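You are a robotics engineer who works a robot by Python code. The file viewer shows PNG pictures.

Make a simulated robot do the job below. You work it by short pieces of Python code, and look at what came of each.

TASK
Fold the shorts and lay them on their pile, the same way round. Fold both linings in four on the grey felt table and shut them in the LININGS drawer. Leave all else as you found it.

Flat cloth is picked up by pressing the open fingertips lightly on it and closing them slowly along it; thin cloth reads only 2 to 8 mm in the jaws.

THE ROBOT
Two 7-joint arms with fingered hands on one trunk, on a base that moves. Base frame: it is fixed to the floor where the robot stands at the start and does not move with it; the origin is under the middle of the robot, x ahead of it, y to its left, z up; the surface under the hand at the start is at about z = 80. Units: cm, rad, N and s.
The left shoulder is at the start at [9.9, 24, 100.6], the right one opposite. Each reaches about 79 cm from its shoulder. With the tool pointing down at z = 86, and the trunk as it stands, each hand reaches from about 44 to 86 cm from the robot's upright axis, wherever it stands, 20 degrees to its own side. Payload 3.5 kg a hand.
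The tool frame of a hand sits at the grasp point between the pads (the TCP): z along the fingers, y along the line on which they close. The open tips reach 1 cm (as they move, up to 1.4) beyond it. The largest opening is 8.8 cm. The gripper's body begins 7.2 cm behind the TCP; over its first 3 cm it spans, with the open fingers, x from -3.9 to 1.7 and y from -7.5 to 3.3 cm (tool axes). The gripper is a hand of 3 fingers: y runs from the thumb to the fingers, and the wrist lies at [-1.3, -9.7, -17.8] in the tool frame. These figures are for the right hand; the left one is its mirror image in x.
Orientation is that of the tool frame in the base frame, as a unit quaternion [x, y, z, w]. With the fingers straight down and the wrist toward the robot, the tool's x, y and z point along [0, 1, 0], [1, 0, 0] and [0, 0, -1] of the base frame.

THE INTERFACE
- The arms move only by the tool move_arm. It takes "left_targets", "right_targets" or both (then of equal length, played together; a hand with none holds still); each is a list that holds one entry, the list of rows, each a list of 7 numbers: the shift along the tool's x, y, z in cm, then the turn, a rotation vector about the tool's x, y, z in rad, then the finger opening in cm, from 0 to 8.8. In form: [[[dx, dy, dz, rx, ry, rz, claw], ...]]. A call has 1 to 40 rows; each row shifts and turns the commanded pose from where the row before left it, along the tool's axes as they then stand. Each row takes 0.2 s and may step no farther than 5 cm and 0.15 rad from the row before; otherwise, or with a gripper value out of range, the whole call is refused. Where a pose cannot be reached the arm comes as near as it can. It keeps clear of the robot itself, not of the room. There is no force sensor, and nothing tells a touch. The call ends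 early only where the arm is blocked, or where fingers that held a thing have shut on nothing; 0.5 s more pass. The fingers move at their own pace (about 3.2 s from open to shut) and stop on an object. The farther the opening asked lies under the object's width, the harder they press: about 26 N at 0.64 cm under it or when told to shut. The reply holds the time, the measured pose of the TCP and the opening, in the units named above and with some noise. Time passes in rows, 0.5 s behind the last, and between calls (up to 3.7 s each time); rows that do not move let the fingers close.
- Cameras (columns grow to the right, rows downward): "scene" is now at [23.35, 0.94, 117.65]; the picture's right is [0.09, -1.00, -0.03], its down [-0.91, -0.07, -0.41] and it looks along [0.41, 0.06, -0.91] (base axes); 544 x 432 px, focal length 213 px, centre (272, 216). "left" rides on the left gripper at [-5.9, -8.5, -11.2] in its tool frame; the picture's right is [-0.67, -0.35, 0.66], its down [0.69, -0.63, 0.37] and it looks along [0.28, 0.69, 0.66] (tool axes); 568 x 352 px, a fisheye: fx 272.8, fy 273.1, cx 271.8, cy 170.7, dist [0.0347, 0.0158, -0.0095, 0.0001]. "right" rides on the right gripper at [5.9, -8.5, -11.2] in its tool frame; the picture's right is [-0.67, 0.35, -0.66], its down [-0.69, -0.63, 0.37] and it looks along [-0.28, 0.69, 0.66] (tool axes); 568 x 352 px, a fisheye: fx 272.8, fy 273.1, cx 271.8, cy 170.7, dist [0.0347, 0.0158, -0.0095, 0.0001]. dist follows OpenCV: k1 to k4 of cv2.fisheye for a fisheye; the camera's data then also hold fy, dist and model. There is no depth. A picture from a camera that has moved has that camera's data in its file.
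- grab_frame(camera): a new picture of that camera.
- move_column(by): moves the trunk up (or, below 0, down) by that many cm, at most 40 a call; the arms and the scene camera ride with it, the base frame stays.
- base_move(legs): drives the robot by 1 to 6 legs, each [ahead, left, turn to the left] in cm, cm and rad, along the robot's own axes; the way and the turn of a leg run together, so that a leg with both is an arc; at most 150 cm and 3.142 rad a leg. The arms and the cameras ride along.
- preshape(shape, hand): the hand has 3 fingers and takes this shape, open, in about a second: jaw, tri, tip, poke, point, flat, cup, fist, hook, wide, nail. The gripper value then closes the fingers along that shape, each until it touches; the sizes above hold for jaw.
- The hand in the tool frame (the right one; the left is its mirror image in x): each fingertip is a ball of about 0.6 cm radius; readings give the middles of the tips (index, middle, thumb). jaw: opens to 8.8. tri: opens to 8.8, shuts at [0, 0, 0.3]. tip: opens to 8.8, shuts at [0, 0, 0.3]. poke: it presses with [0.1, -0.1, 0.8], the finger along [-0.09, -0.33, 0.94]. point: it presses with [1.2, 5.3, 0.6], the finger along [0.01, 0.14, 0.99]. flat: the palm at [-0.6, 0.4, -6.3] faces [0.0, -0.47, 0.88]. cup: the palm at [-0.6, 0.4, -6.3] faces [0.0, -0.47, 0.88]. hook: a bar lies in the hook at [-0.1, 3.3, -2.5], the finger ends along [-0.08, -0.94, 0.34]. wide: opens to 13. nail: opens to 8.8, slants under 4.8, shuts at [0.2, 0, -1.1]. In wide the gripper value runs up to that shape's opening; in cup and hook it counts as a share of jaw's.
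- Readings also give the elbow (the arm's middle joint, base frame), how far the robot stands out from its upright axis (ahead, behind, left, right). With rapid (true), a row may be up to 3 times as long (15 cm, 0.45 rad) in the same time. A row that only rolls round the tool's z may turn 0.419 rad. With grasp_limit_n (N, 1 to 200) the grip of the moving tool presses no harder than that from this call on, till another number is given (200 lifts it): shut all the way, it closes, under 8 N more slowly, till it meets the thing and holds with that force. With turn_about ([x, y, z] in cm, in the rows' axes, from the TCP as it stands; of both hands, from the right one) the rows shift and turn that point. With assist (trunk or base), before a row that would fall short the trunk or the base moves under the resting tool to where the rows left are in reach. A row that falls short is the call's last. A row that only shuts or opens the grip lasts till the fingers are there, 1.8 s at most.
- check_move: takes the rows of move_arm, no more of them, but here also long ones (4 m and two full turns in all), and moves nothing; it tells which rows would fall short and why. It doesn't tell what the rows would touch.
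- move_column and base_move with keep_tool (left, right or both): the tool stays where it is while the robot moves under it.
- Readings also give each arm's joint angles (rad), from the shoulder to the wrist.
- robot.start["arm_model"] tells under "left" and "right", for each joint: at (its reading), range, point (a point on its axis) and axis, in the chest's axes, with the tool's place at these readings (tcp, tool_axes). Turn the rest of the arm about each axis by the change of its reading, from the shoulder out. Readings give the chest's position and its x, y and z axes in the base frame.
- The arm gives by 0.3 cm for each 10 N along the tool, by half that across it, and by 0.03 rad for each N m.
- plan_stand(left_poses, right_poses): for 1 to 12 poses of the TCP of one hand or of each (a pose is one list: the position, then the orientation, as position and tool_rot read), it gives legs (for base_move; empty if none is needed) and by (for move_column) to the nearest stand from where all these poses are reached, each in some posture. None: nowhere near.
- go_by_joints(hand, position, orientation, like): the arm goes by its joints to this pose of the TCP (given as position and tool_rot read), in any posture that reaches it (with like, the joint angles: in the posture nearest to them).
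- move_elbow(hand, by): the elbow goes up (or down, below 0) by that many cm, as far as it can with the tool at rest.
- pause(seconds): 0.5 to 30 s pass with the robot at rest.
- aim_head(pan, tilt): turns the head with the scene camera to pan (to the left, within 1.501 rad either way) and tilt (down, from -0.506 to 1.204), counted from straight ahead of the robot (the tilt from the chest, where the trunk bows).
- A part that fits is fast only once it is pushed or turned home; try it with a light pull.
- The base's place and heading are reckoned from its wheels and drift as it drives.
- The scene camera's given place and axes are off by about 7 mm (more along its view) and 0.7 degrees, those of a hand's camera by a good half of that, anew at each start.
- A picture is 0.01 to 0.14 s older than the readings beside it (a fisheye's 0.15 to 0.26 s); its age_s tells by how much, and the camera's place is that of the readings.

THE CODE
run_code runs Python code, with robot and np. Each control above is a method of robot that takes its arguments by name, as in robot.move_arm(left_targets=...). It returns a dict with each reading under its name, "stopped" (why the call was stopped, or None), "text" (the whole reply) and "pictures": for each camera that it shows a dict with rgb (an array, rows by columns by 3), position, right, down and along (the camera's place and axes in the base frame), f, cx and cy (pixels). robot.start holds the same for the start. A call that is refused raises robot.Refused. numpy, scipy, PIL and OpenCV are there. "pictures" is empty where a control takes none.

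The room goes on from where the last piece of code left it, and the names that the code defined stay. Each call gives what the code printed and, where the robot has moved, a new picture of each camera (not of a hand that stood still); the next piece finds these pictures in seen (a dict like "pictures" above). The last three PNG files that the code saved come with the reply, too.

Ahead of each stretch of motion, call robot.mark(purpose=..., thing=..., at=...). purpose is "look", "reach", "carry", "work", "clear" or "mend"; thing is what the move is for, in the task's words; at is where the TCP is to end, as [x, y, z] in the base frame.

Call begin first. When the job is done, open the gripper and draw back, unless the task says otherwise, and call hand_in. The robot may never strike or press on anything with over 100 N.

Request:
begin()

```text
The code runs in /workdir/runs/start0.
time: 0.0
left_position: [39.16, 40.07, 71.59]
left_tool_rot: [0.707, 0.708, -0.002, -0.001]
left_finger_gap: 8.76
left_shape: jaw
left_fingertips: [[-0.49, 4.91, 0.2], [0.91, 5.07, 0.34], [0.01, -5.05, 0.1]]
left_joint angles: [-0.257, 0.984, 0.391, 2.346, 1.194, -1.328, 0.803]
left_elbow: [1.9, 49.7, 86.7]
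right_position: [57.72, -0.27, 86.6]
right_tool_rot: [0.707, 0.707, -0.001, 0.0]
right_finger_gap: 8.76
right_shape: jaw
right_fingertips: [[0.54, 4.83, 0.19], [-0.91, 4.94, 0.24], [-0.01, -5.0, 0.1]]
right_joint angles: [2.154, 0.75, -1.644, 1.801, -2.389, 1.489, -1.932]
right_elbow: [41.0, -28.6, 112.1]
trunk travel left (down, up): [-10.5, 34.9]
robot x, y, heading: [-0.29, 0.15, 0.001]
stands out: [64.0, 25.0, 57.0, 34.0]
chest position: [6.88, 0.14, 101.51]
chest axes: [[0.948, -0.0004, -0.3182], [0.0, 1.0, -0.0013], [0.3182, 0.0013, 0.948]]
head pan, tilt: [0.093, 0.82]
at 0 s; pictures: scene, right, left
```

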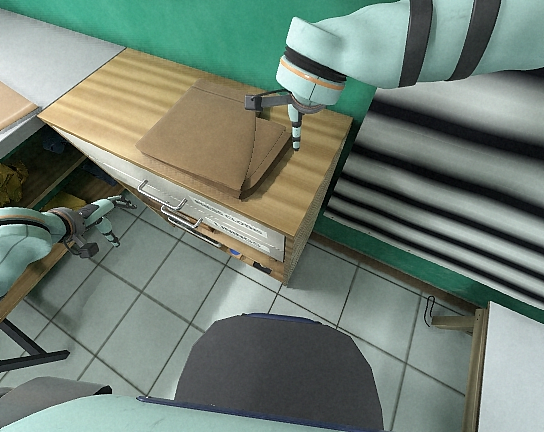

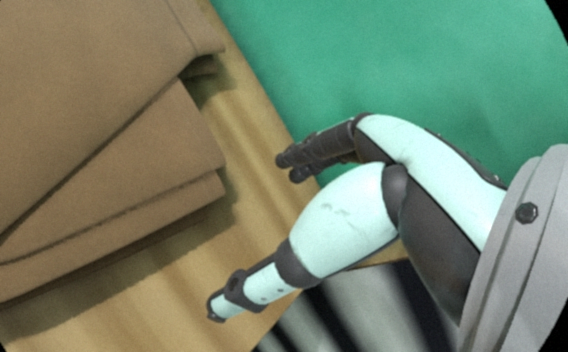

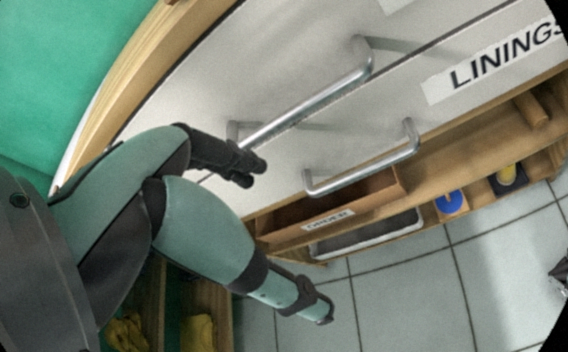

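```python
import numpy as np, cv2, json
from PIL import Image
print(robot.start.keys())
for k,v in robot.start.items():
    if k not in('pictures','text'): print(k,v)
for k,v in robot.start['pictures'].items():
    print(k,{a:b for a,b in v.items() if a!='rgb'})
def save(p,name,s=2):
    im=p['rgb'] if isinstance(p,dict) else p
    Image.fromarray(cv2.resize(np.asarray(im),None,fx=s,fy=s,interpolation=cv2.INTER_CUBIC)).save(name)
save(robot.start['pictures']['scene'],'s.png',3)
print([m for m in dir(robot) if not m.startswith('_')])
```

```text
dict_keys(['stopped', 'text', 'time', 'left_position', 'left_tool_rot', 'left_finger_gap', 'left_shape', 'left_fingertips', 'left_joint angles', 'left_elbow', 'right_position', 'right_tool_rot', 'right_finger_gap', 'right_shape', 'right_fingertips', 'right_joint angles', 'right_elbow', 'trunk travel left (down, up)', 'robot x, y, heading', 'stands out', 'chest position', 'chest axes', 'head pan, tilt', 'pictures', 'arm_model'])
stopped None
time 0.0
left_position [39.16, 40.07, 71.59]
left_tool_rot [0.707, 0.708, -0.002, -0.001]
left_finger_gap 8.76
left_shape jaw
left_fingertips [[-0.49, 4.91, 0.2], [0.91, 5.07, 0.34], [0.01, -5.05, 0.1]]
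left_joint angles [-0.257, 0.984, 0.391, 2.346, 1.194, -1.328, 0.803]
left_elbow [1.9, 49.7, 86.7]
right_position [57.72, -0.27, 86.6]
right_tool_rot [0.707, 0.707, -0.001, 0.0]
right_finger_gap 8.76
right_shape jaw
right_fingertips [[0.54, 4.83, 0.19], [-0.91, 4.94, 0.24], [-0.01, -5.0, 0.1]]
right_joint angles [2.154, 0.75, -1.644, 1.801, -2.389, 1.489, -1.932]
right_elbow [41.0, -28.6, 112.1]
trunk travel left (down, up) [-10.5, 34.9]
robot x, y, heading [-0.29, 0.15, 0.001]
stands out [64.0, 25.0, 57.0, 34.0]
chest position [6.88, 0.14, 101.51]
chest axes [[0.948, -0.0004, -0.3182], [0.0, 1.0, -0.0013], [0.3182, 0.0013, 0.948]]
head pan, tilt [0.093, 0.82]
arm_model {'left': {'at': [-0.25726, 0.98402, 0.3913, 2.3452, 1.19415, -1.32767, 0.80338], 'range': [[-1.15192, 2.96706], [-0.40143, 2.56563], [-2.56563, 2.56563], [0.03491, 2.51327], [-2.86234, 2.86234], [-2.86234, 2.86234], [-3.00197, 3.00197]], 'point': [[3.59, 17.17, 0.05], [3.08, 23.88, 0.12], [1.31, 31.35, -4.66], [-0.05, 49.57, -15.55], [8.97, 48.42, -12.49], [24.9, 41.13, -4.07], [29.44, 41.13, -7.17]], 'axis': [[0.0015, -0.955, -0.2967], [0.9679, 0.0759, -0.2395], [0.1956, -0.8258, 0.5289], [0.2234, -0.4876, -0.844], [-0.8194, 0.375, -0.4336], [-0.7638, -0.6026, -0.2314], [-0.8251, -0.0012, 0.565]], 'slides': [False, False, False, False, False, False, False], 'tcp': [39.75, 39.88, -17.83], 'tool_axes': [[-0.0017, 1.0, -0.0004], [0.9478, 0.0017, 0.319], [0.319, 0.0002, -0.9478]]}, 'right': {'at': [2.15409, 0.75014, -1.64445, 1.80188, -2.3897, 1.48807, -1.9326], 'range': [[-1.15192, 2.96706], [-0.40143, 2.56563], [-2.56563, 2.56563], [0.03491, 2.51327], [-2.86234, 2.86234], [-2.86234, 2.86234], [-3.00197, 3.00197]], 'point': [[3.61, -17.44, 0.01], [5.26, -23.27, 2.96], [12.03, -25.7, 8.42], [28.99, -28.75, 20.9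], [33.38, -20.23, 20.44], [37.66, -1.8, 15.99], [42.2, -1.79, 12.89]], 'axis': [[-0.0007, -0.9557, 0.2943], [0.5539, -0.2454, -0.7956], [0.7494, -0.2695, 0.6048], [-0.5257, 0.3132, 0.7909], [0.2202, 0.9482, -0.2291], [-0.0434, 0.3079, -0.9504], [0.8261, 0.0012, -0.5636]], 'slides': [False, False, False, False, False, False, False], 'tcp': [52.53, -0.51, 2.25], 'tool_axes': [[-0.0004, 1.0, 0.0015], [0.9472, -0.0001, 0.3206], [0.3206, 0.0016, -0.9472]]}}
scene {'position': array([ 23.35,   0.94, 117.65]), 'right': array([ 0.0877, -0.9958, -0.0281]), 'down': array([-0.9077, -0.0682, -0.4141]), 'along': array([ 0.4105,  0.0618, -0.9098]), 'f': 213.3, 'cx': 272.0, 'cy': 216.0, 'age_s': 0.025}
right {'position': array([49.17,  5.64, 97.81]), 'right': array([ 0.3485, -0.6702,  0.6553]), 'down': array([-0.6306, -0.6849, -0.3651]), 'along': array([ 0.6936, -0.2861, -0.6612]), 'f': 272.8, 'cx': 271.8, 'cy': 170.7, 'fy': 273.1, 'dist': array([ 0.0347,  0.0158, -0.0095,  0.0001]), 'model': 'fisheye', 'age_s': 0.243}
left {'position': array([30.75, 34.19, 82.81]), 'right': array([-0.3498, -0.6712, -0.6536]), 'down': array([-0.6309,  0.6844, -0.3653]), 'along': array([ 0.6926,  0.2846, -0.6629]), 'f': 272.8, 'cx': 271.8, 'cy': 170.7, 'fy': 273.1, 'dist': array([ 0.0347,  0.0158, -0.0095,  0.0001]), 'model': 'fisheye', 'age_s': 0.201}
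['Refused', 'start']
at 0 s; pictures: s.png
```

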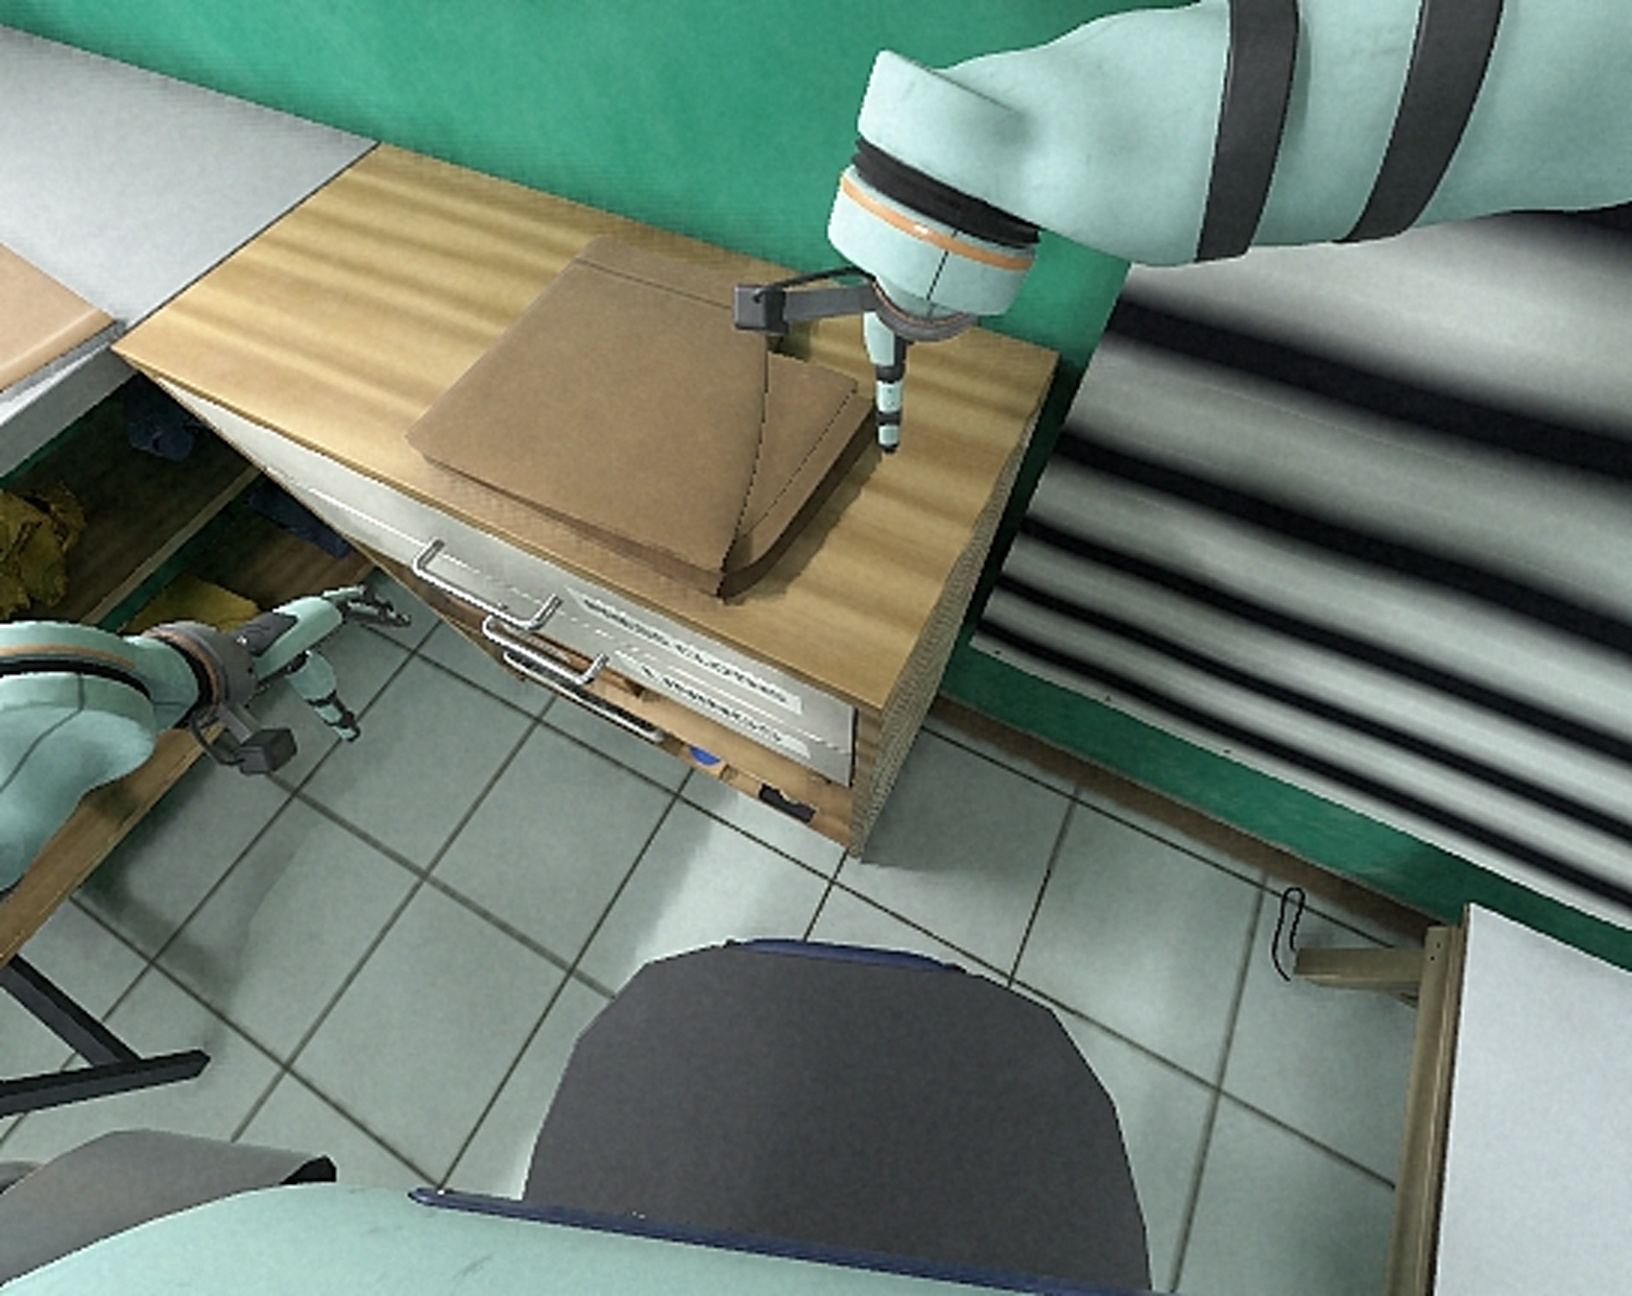

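```python
P0=robot.start['pictures']
robot.mark(purpose="look",thing="grey felt table",at=[39.16,40.07,71.59])
r=robot.aim_head(pan=1.2,tilt=0.55)
print(r['text'])
P1=r['pictures']
print(P1.keys())
p=robot.grab_frame(camera='scene')
print(p.keys())
S1=p['pictures']['scene']
save(S1,'s.png',3)
```

```text
time: 1.7
left_position: [39.16, 40.03, 71.6]
left_tool_rot: [0.707, 0.708, -0.002, 0.0]
left_finger_gap: 8.76
left_shape: jaw
left_fingertips: [[-0.49, 4.91, 0.2], [0.91, 5.07, 0.34], [0.01, -5.05, 0.1]]
left_joint angles: [-0.257, 0.986, 0.391, 2.346, 1.196, -1.33, 0.806]
left_elbow: [1.9, 49.7, 86.7]
right_position: [57.73, -0.29, 86.64]
right_tool_rot: [0.707, 0.707, -0.001, 0.0]
right_finger_gap: 8.78
right_shape: jaw
right_fingertips: [[0.54, 4.83, 0.19], [-0.91, 4.94, 0.24], [-0.01, -5.0, 0.1]]
right_joint angles: [2.155, 0.75, -1.644, 1.801, -2.388, 1.489, -1.936]
right_elbow: [41.0, -28.6, 112.2]
trunk travel left (down, up): [-10.5, 34.9]
robot x, y, heading: [-0.29, 0.15, 0.001]
stands out: [64.0, 25.0, 57.0, 34.0]
chest position: [6.88, 0.14, 101.51]
chest axes: [[0.948, -0.0004, -0.3181], [0.0, 1.0, -0.0014], [0.3181, 0.0013, 0.948]]
head pan, tilt: [1.199, 0.552]
dict_keys([])
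dict_keys(['stopped', 'text', 'taken', 'pictures'])
at 2 s; pictures: scene, s.png
```

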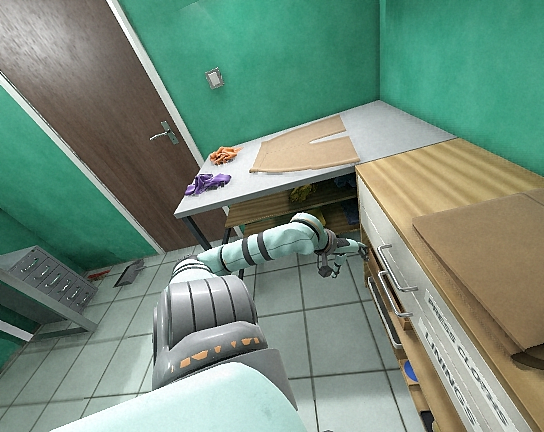

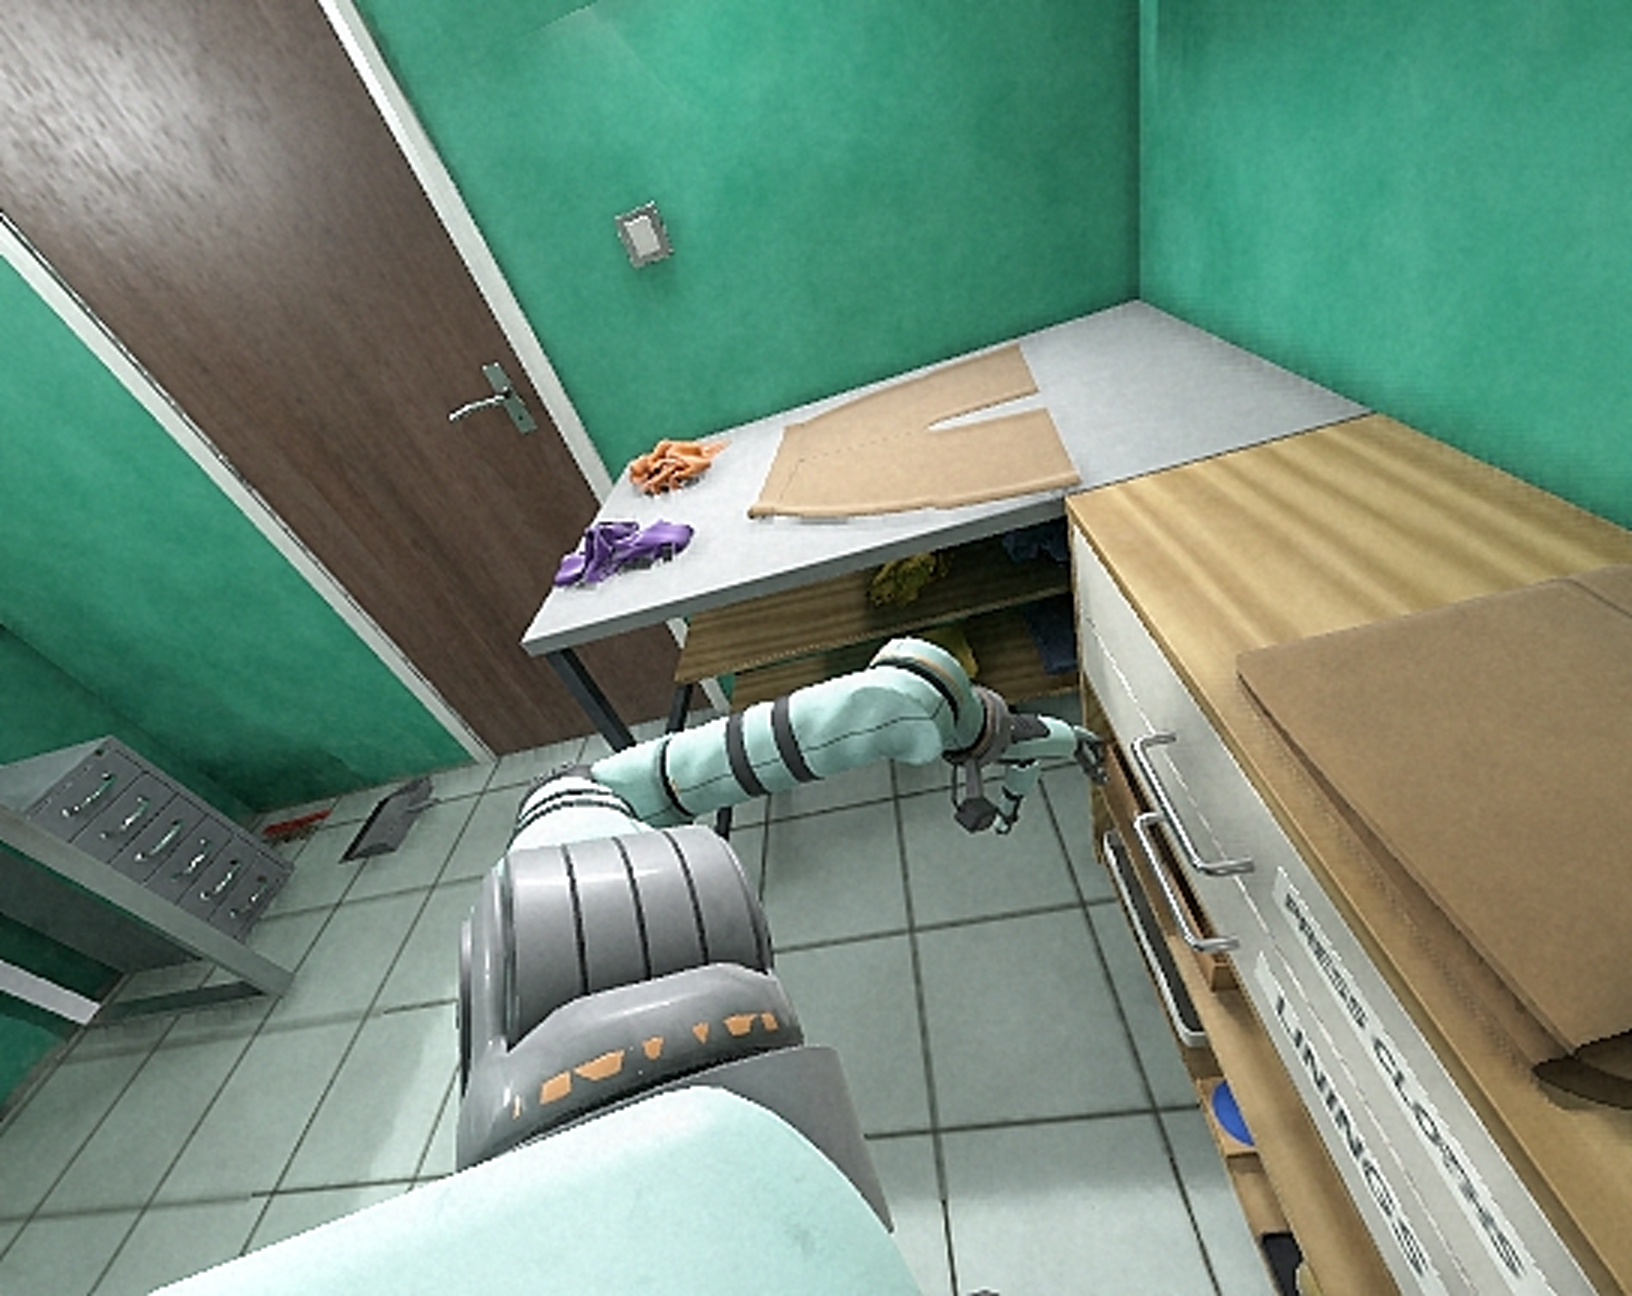

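```python
from scipy.spatial.transform import Rotation as R
def ray(c,u,v):
    if c.get('model')=='fisheye':
        K=np.array([[c['f'],0,c['cx']],[0,c['fy'],c['cy']],[0,0,1.]])
        xy=cv2.fisheye.undistortPoints(np.array([[[u,v]]],float),K,np.array(c['dist'],float))[0,0]
    else: xy=[(u-c['cx'])/c['f'],(v-c['cy'])/c['f']]
    d=np.array(c['right'])*xy[0]+np.array(c['down'])*xy[1]+np.array(c['along'])
    return d/np.linalg.norm(d)
def hit(c,u,v,z=80,s=1):
    if s!=1: u=(u+.5)/s-.5; v=(v+.5)/s-.5
    d=ray(c,u,v); p=np.array(c['position']); return p+d*(z-p[2])/d[2]
def proj(c,P):
    P=np.asarray(P,float); d=P-np.array(c['position'])
    x=d@np.array(c['right']); y=d@np.array(c['down']); z=d@np.array(c['along'])
    if c.get('model')=='fisheye':
        rr=np.hypot(x,y)+1e-9; th=np.arctan2(rr,z); k=c['dist']
        td=th*(1+k[0]*th**2+k[1]*th**4+k[2]*th**6+k[3]*th**8)
        bad=th>1.35
        u=c['cx']+c['f']*td*x/rr; v=c['cy']+c['fy']*td*y/rr
    else:
        bad=z<1e-3; zz=np.where(bad,1,z)
        u=c['cx']+c['f']*x/zz; v=c['cy']+c['f']*y/zz
    return np.stack([np.where(bad,-1e4,u),np.where(bad,-1e4,v)],-1)
def tri(obs):
    A=np.zeros((3,3));b=np.zeros(3)
    for c,u,v in obs:
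        d=ray(c,u,v);M=np.eye(3)-np.outer(d,d);A+=M;b+=M@np.array(c['position'])
    X=np.linalg.solve(A,b)
    return X,[np.round(proj(c,X)-[u,v],1) for c,u,v in obs]
def ortho(c,x0,x1,y0,y1,z=80,s=6,name=None,ang=0,org=(0,0),grid=10):
    # image up = +a (ahead), left=+b ; frame rotated by ang about org
    a=np.arange(x1,x0,-1/s); b=np.arange(y1,y0,-1/s)
    A,B=np.meshgrid(a,b,indexing='ij')
    X=org[0]+A*np.cos(ang)-B*np.sin(ang);Y=org[1]+A*np.sin(ang)+B*np.cos(ang)
    uv=proj(c,np.stack([X,Y,np.full_like(X,z)],-1)).astype(np.float32)
    im=cv2.remap(np.asarray(c['rgb']),uv[...,0],uv[...,1],cv2.INTER_CUBIC)
    im=np.ascontiguousarray(im)
    if grid:
        ov=im.copy()
        for g in range(int(np.ceil(x0/grid))*grid,int(x1)+1,grid):
            j=int(round((x1-g)*s)); cv2.line(ov,(0,j),(im.shape[1],j),(255,255,0),1)
        for g in range(int(np.ceil(y0/grid))*grid,int(y1)+1,grid):
            j=int(round((y1-g)*s)); cv2.line(ov,(j,0),(j,im.shape[0]),(255,255,0),1)
        im=cv2.addWeighted(ov,.3,im,.7,0)
        for g in range(int(np.ceil(x0/grid))*grid,int(x1)+1,grid):
            j=int(round((x1-g)*s)); cv2.putText(im,str(g),(2,j-2),0,.45,(255,0,0),1)
        for g in range(int(np.ceil(y0/grid))*grid,int(y1)+1,grid):
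            j=int(round((y1-g)*s)); cv2.putText(im,str(g),(j+2,12),0,.45,(0,0,255),1)
    if name: Image.fromarray(im).save(name)
    return im
S0=P0['scene']
print({a:b for a,b in S1.items() if a!='rgb'})
for n,(u,v) in dict(FL=(112,347),BL=(380,143),BR=(1058,352),FR=(884,706)).items(): print(n,hit(S0,u,v,80,3))
print('floor FR',hit(S0,860,862,0,3))
for n,(u,v) in dict(FL=(1066,497),BL=(1378,413),tc=(1138,300),tFL=(523,641),tBL=(630,462)).items(): print(n,hit(S1,u,v,80,3))
ortho(S0,-20,130,-50,100,name='a.png');ortho(S1,-60,140,-20,190,s=5,name='b.png')
```

```text
{'position': array([ 19.43,   9.17, 121.55]), 'right': array([ 0.8831, -0.3642, -0.2958]), 'down': array([-0.4517, -0.4892, -0.7461]), 'along': array([ 0.127 ,  0.7925, -0.5965]), 'f': 213.3, 'cx': 272.0, 'cy': 216.0, 'age_s': 0.031}
FL [64.2426068  66.55928768 80.        ]
BL [94.77566304 54.14169047 80.        ]
BR [ 68.06483819 -13.61907337  80.        ]
FR [36.78353329 -0.98443389 80.        ]
floor FR [36.15744511 -2.17824626  0.        ]
FL [64.36651224 68.80626767 80.        ]
BL [95.83825741 55.94121758 80.        ]
tc [119.7943746  116.94233854  80.        ]
tFL [-5.71449234 98.10846247 80.        ]
tBL [ 19.5624112  157.41418559  80.        ]
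at 2 s; pictures: a.png, b.png
```

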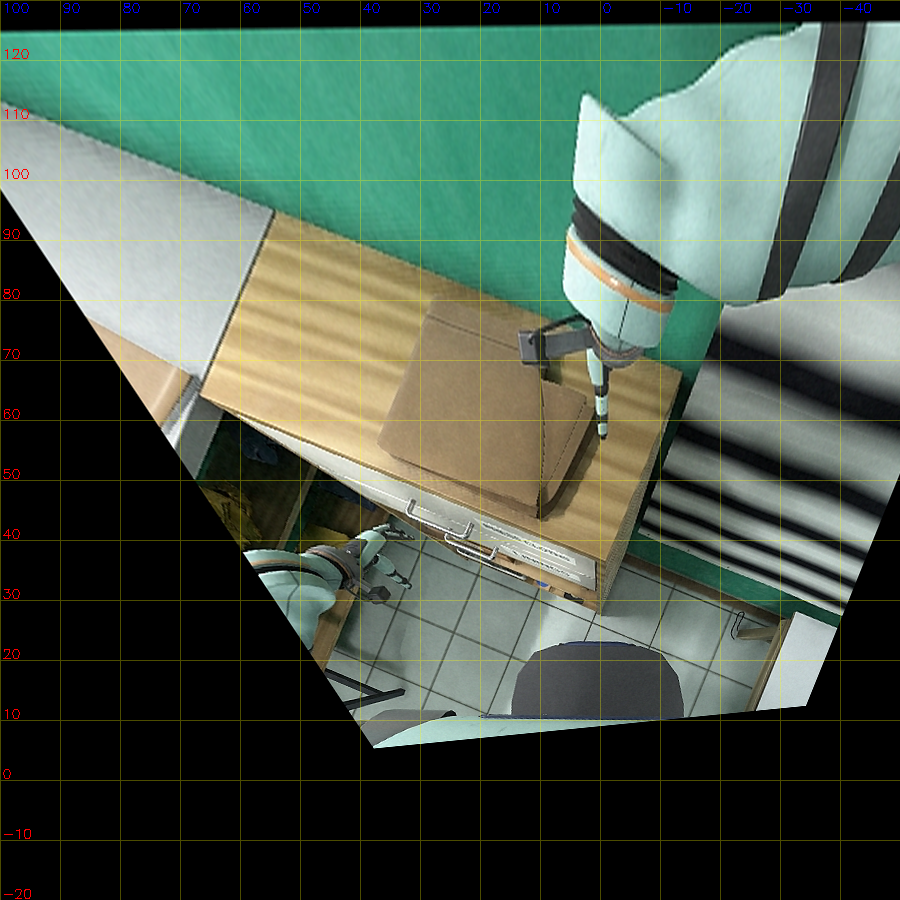

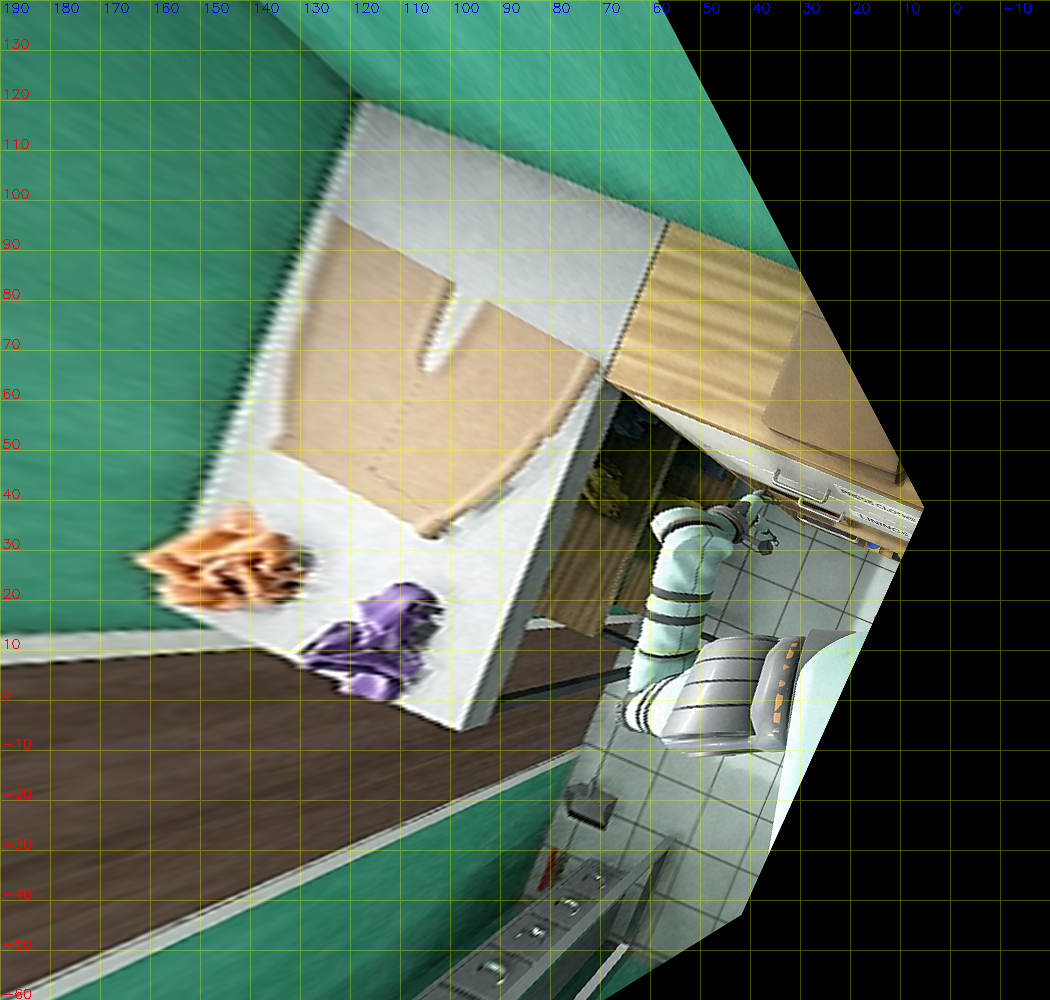

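```python
def crop(c,u0,v0,u1,v1,s,name,gain=1):
    im=np.asarray(c['rgb'])[v0:v1,u0:u1].astype(float)*gain
    Image.fromarray(cv2.resize(np.clip(im,0,255).astype(np.uint8),None,fx=s,fy=s,interpolation=cv2.INTER_CUBIC)).save(name)
crop(S0,125,70,305,210,8,'a.png',1.3)
crop(P0['right'],0,0,330,352,4,'b.png',1.4)
crop(S1,170,90,400,210,7,'c.png')
```

```text
at 2 s; pictures: a.png, b.png, c.png
```

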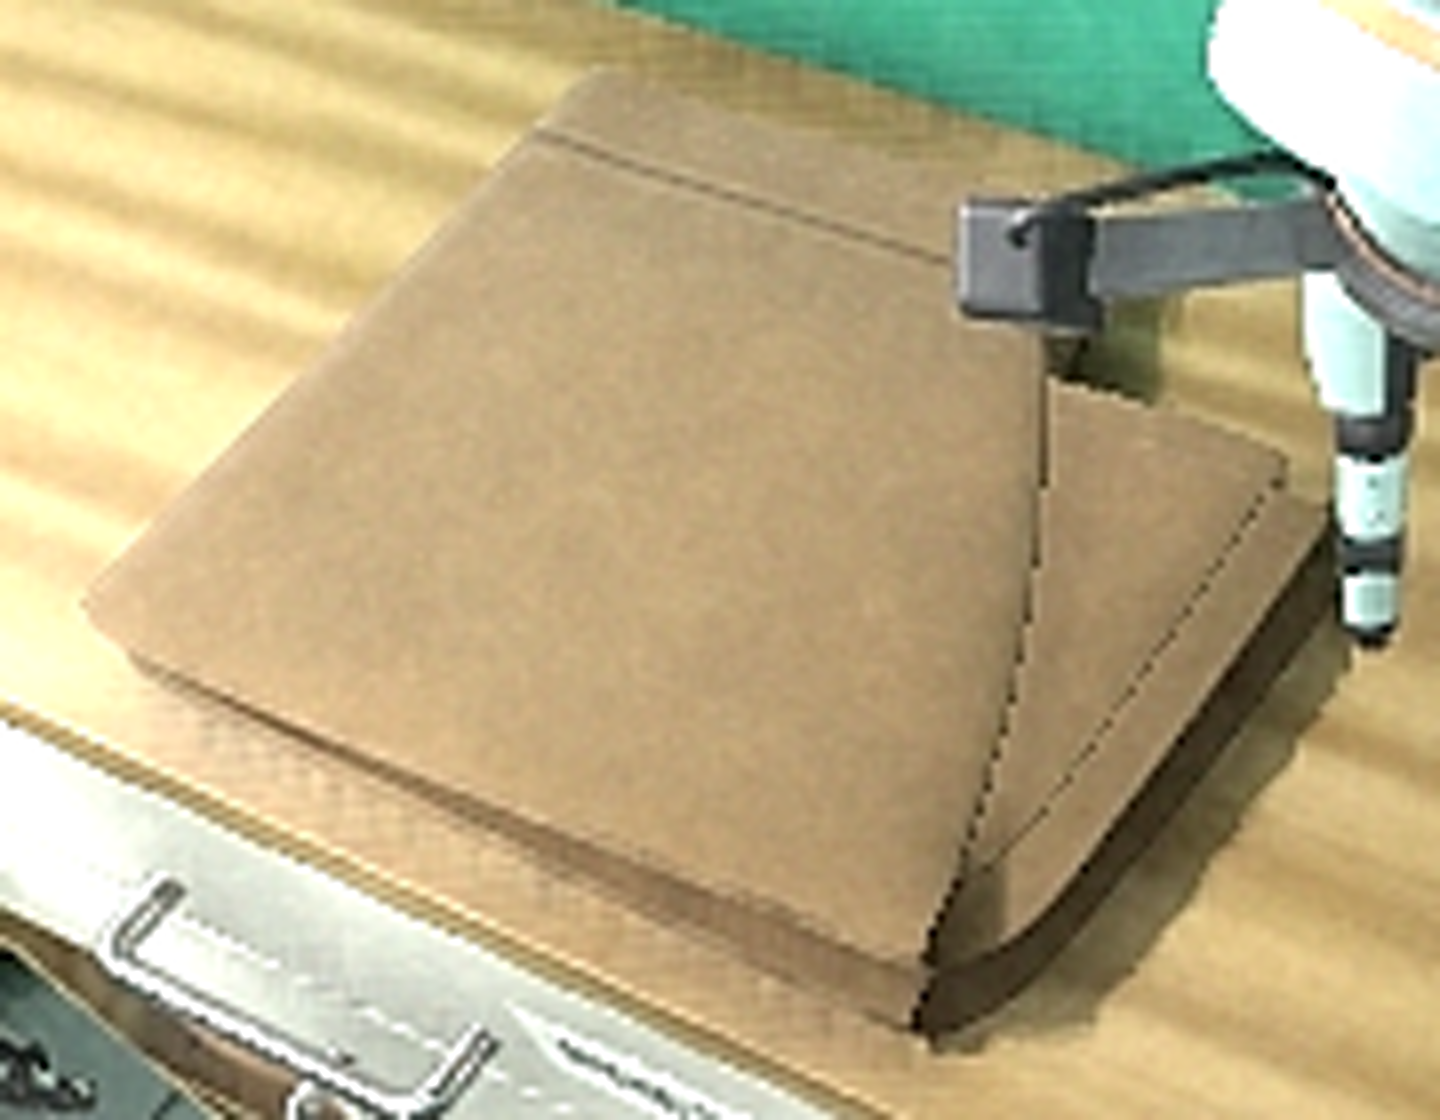

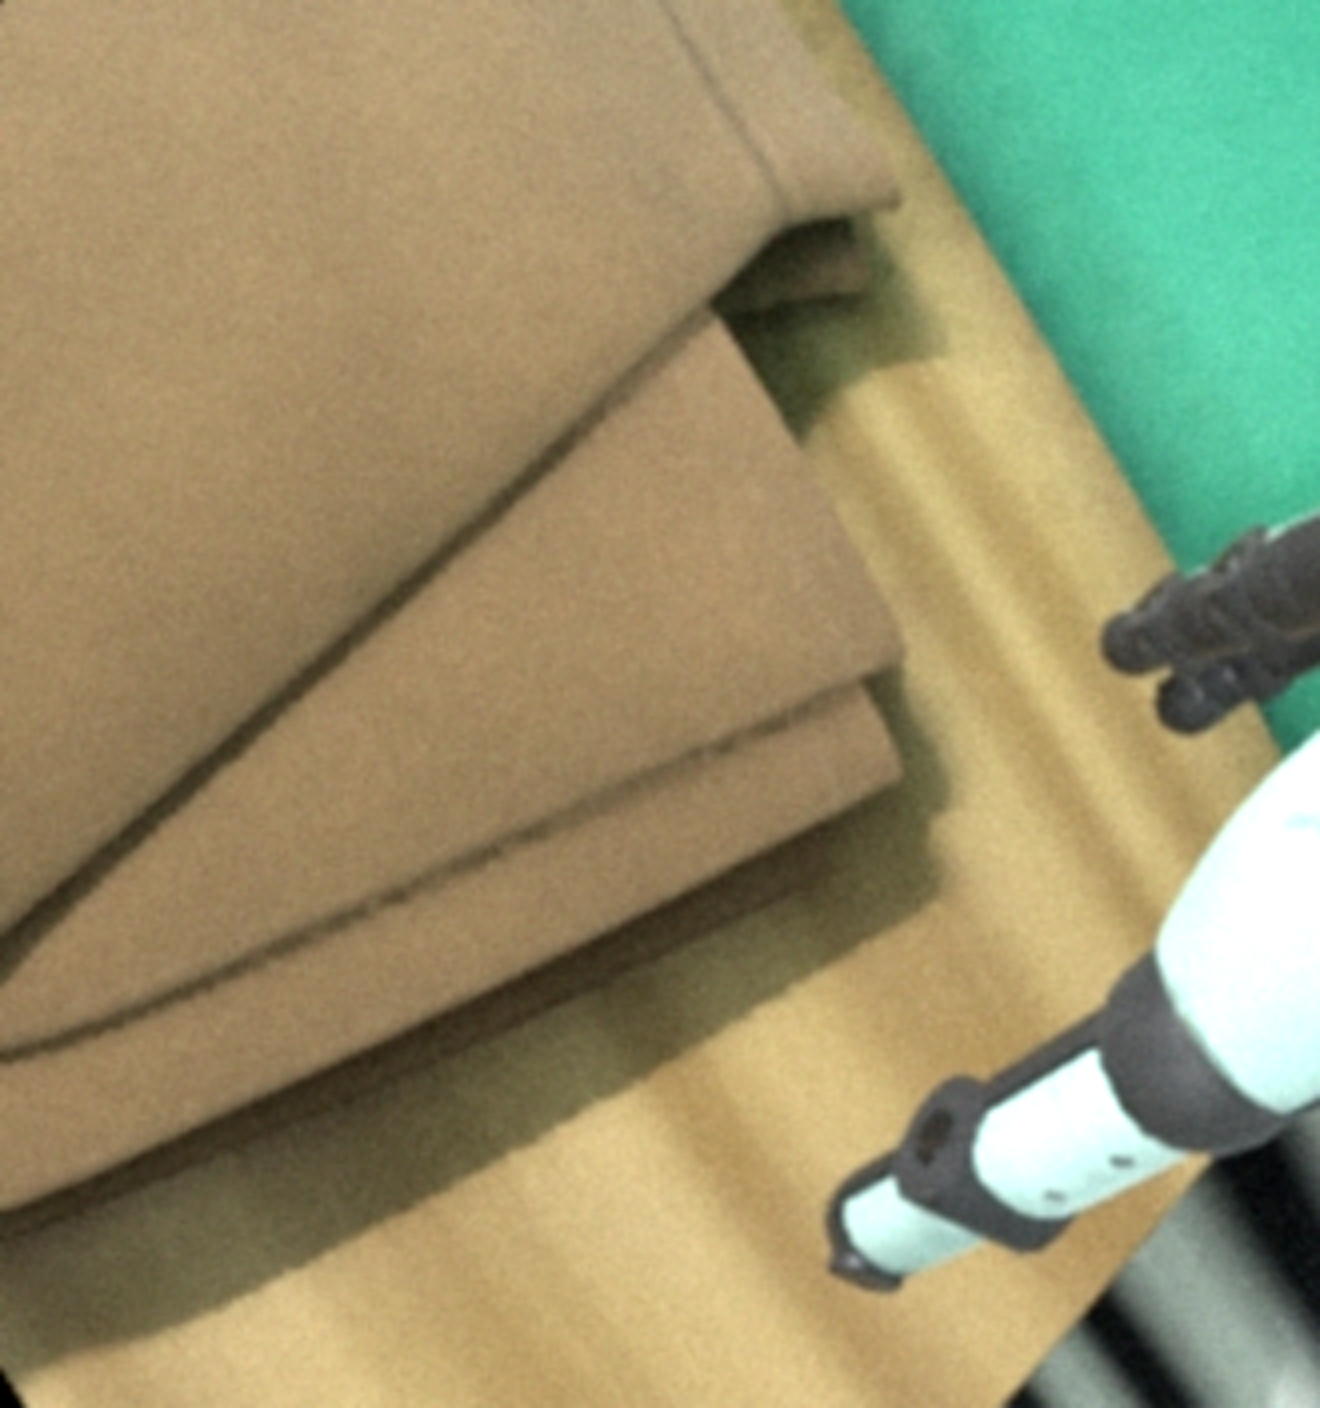

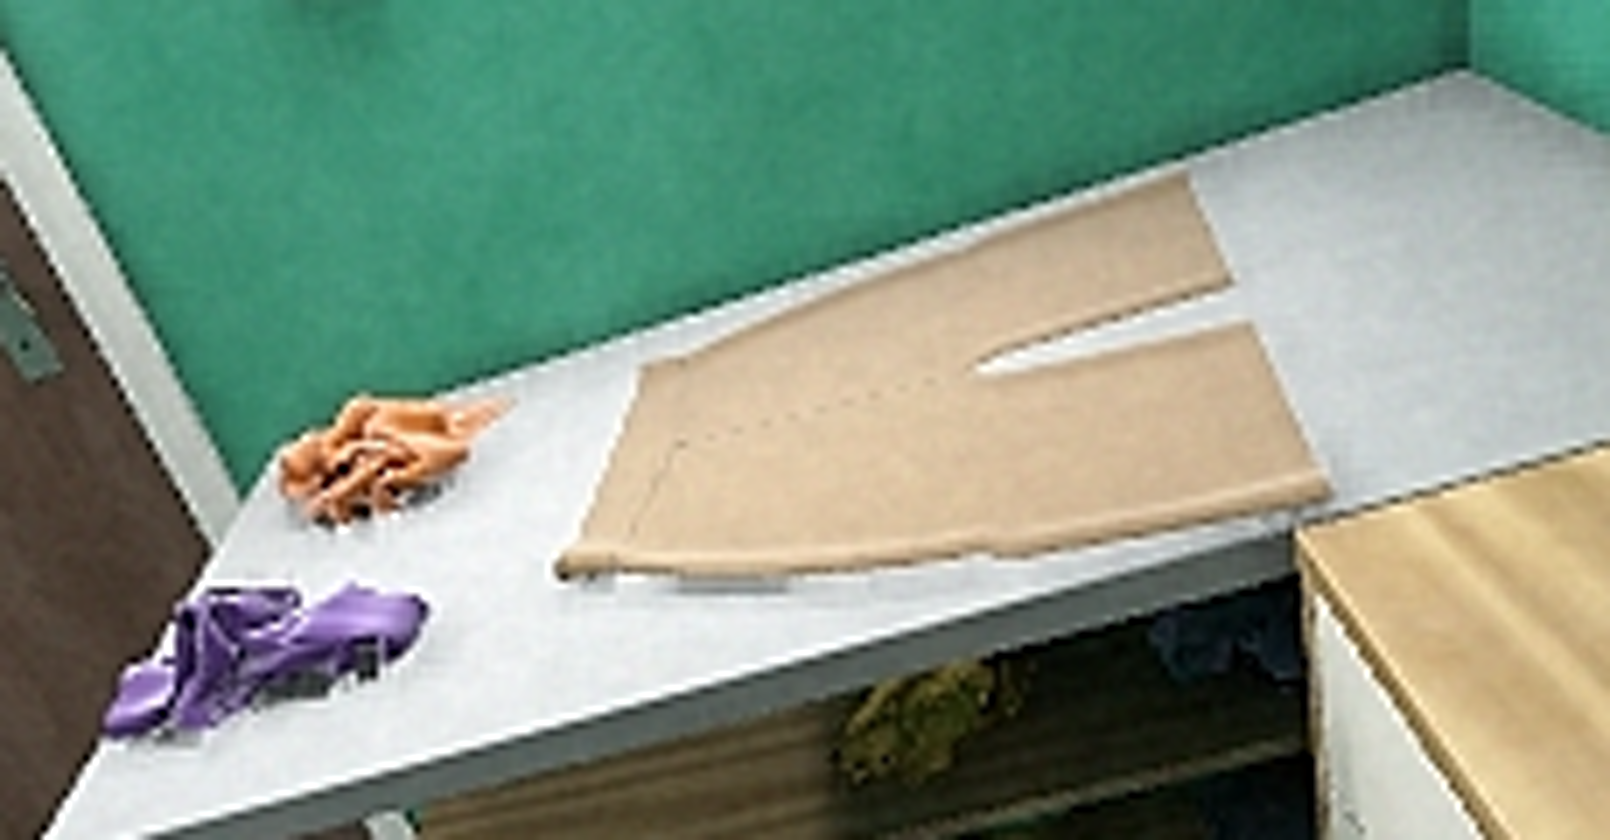

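```python
def cp(u,v,u0,v0,s): return ((u+.5)/s-.5+u0,(v+.5)/s-.5+v0)
Rr=P0['right']
for a,b in [((1288,458),(900,645)),((1338,518),(900,775))]:
    print(tri([(S0,*cp(*a,125,70,8)),(Rr,*cp(*b,0,0,4))]))
# front-left corner
print(tri([(S0,*cp(82,603,125,70,8)),(S1,*cp(1238,658,0,0,3))]))
print(tri([(S0,*cp(535,132,125,70,8)),(S1,*cp(1568,580,0,0,3))]))
print(tri([(S0,*cp(112,347,0,0,3)),(S1,*cp(1066,497,0,0,3))]))
TH=-0.387
E1=np.array([np.cos(TH),np.sin(TH),0]);E2=np.array([-np.sin(TH),np.cos(TH),0]);E3=np.array([0,0,1.])
RM=np.stack([E1,E2,E3],1)
def rm(p): return np.round(np.asarray(p)@RM,1)
ortho(S0,25,75,5,65,z=83,s=14,name='a.png',ang=TH,grid=5)
ortho(Rr,25,75,5,65,z=83,s=14,name='b.png',ang=TH,grid=5)
ortho(S1,-60,80,70,170,z=80,s=8,name='c.png',ang=TH)
```

```text
(array([64.93065922,  2.24890018, 79.25947271]), [array([ 0.5, -0.7]), array([-1.9,  0.4])])
(array([62.09903586,  0.63672378, 79.66409899]), [array([ 0.3, -0.4]), array([-1.4,  0.2])])
(array([57.40015354, 38.64521961, 78.3626984 ]), [array([0.1, 0.5]), array([ 0.3, -0.4])])
(array([79.75246431, 29.98192989, 78.51022503]), [array([-0. , -0.3]), array([-0.2,  0.2])])
(array([71.97238815, 78.92868576, 72.92519632]), [array([-0. , -0.1]), array([-0. ,  0.1])])
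at 2 s; pictures: a.png, b.png, c.png
```

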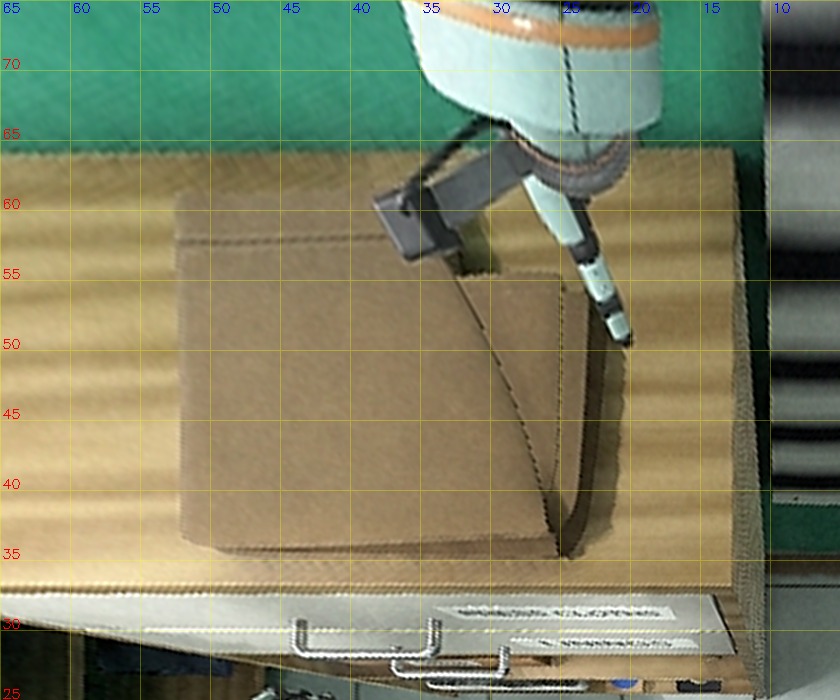

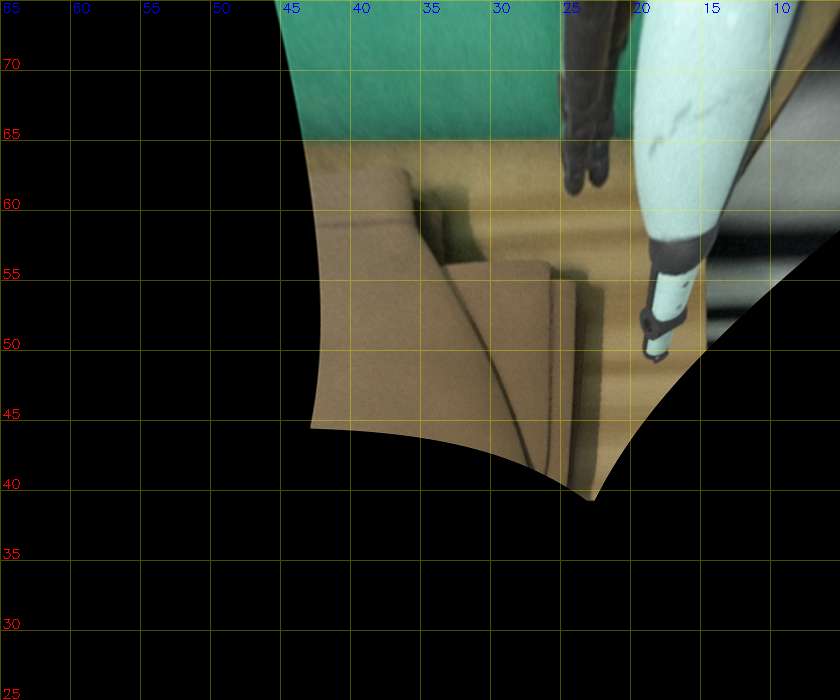

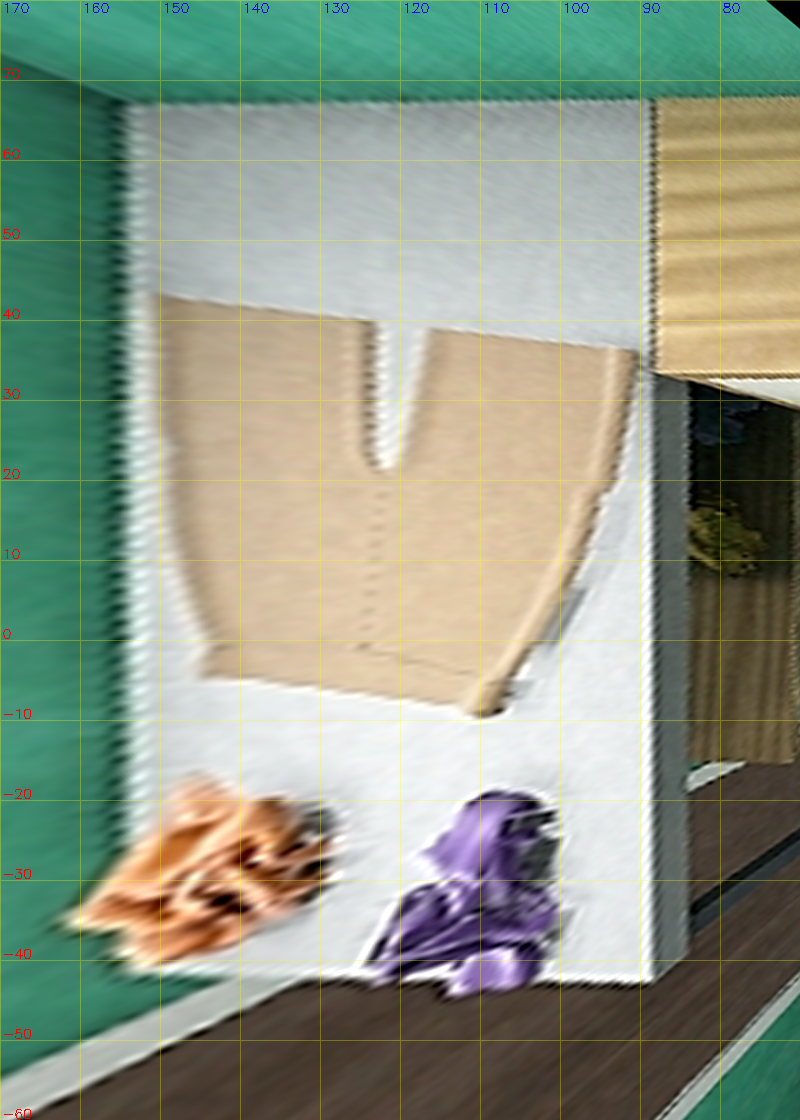

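```python
def W(p): return RM@np.asarray(p,float)   # room -> base
def ori(yaw,tilt=0,roll=0):
    # room frame; y axis (thumb->fingers) heading yaw; tilt>0 : z leans toward +y heading ; roll: z leans toward tool x
    y=np.array([np.cos(yaw),np.sin(yaw),0]);z=np.array([0,0,-1.]);x=np.cross(y,z)
    M=np.stack([x,y,z],1)
    return M@R.from_rotvec([-tilt,0,0]).as_matrix()@R.from_rotvec([0,roll,0]).as_matrix()
def pose7(p,M): return [*map(float,W(p)),*map(float,R.from_matrix(RM@M).as_quat())]
print(ori(-TH,0.3))
for d in [80,86,90,94,98,102,106]:
  for tl in [0,.5]:
    q=R.from_matrix(ori(0,tl)).as_quat()
    r=robot.plan_stand(left_poses=[[d,24,81,*q]],right_poses=[[d,-24,81,*q]])
    print(d,tl,{k:v for k,v in r.items() if k not in('pictures',)})
```

```text
[[-0.37741198  0.88468502  0.27366515]
 [ 0.92604546  0.36055544  0.11153287]
 [ 0.          0.29552021 -0.95533649]]
80 0 {'stopped': None, 'text': 'legs: [[7.5, 0.0, 0.0]]\nby: -10.0', 'legs': [[7.5, 0.0, 0.0]], 'by': -10.0}
80 0.5 {'stopped': None, 'text': 'legs: [[7.5, 0.0, 0.0]]\nby: 0.0', 'legs': [[7.5, 0.0, 0.0]], 'by': 0.0}
86 0 {'stopped': None, 'text': 'legs: [[15.0, 15.0, 0.0], [0.0, 0.0, -0.262]]\nby: -10.0', 'legs': [[15.0, 15.0, 0.0], [0.0, 0.0, -0.262]], 'by': -10.0}
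86 0.5 {'stopped': None, 'text': 'legs: [[7.5, 0.0, 0.0]]\nby: -10.0', 'legs': [[7.5, 0.0, 0.0]], 'by': -10.0}
90 0 {'stopped': None, 'text': 'legs: [[15.0, 15.0, 0.0], [0.0, 0.0, -0.262]]\nby: -10.0', 'legs': [[15.0, 15.0, 0.0], [0.0, 0.0, -0.262]], 'by': -10.0}
90 0.5 {'stopped': None, 'text': 'legs: [[15.0, 15.0, 0.0], [0.0, 0.0, -0.262]]\nby: -10.0', 'legs': [[15.0, 15.0, 0.0], [0.0, 0.0, -0.262]], 'by': -10.0}
94 0 {'stopped': None, 'text': 'legs: None\nby: None', 'legs': None, 'by': None}
94 0.5 {'stopped': None, 'text': 'legs: [[15.0, 15.0, 0.0], [0.0, 0.0, -0.262]]\nby: -10.0', 'legs': [[15.0, 15.0, 0.0], [0.0, 0.0, -0.262]], 'by': -10.0}
98 0 {'stopped': None, 'text': 'legs: None\nby: None', 'legs': None, 'by': None}
98 0.5 {'stopped': None, 'text': 'legs: [[15.0, 15.0, 0.0], [0.0, 0.0, -0.262]]\nby: -10.0', 'legs': [[15.0, 15.0, 0.0], [0.0, 0.0, -0.262]], 'by': -10.0}
102 0 {'stopped': None, 'text': 'legs: None\nby: None', 'legs': None, 'by': None}
102 0.5 {'stopped': None, 'text': 'legs: None\nby: None', 'legs': None, 'by': None}
106 0 {'stopped': None, 'text': 'legs: None\nby: None', 'legs': None, 'by': None}
106 0.5 {'stopped': None, 'text': 'legs: None\nby: None', 'legs': None, 'by': None}
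at 2 s; pictures: scene
```

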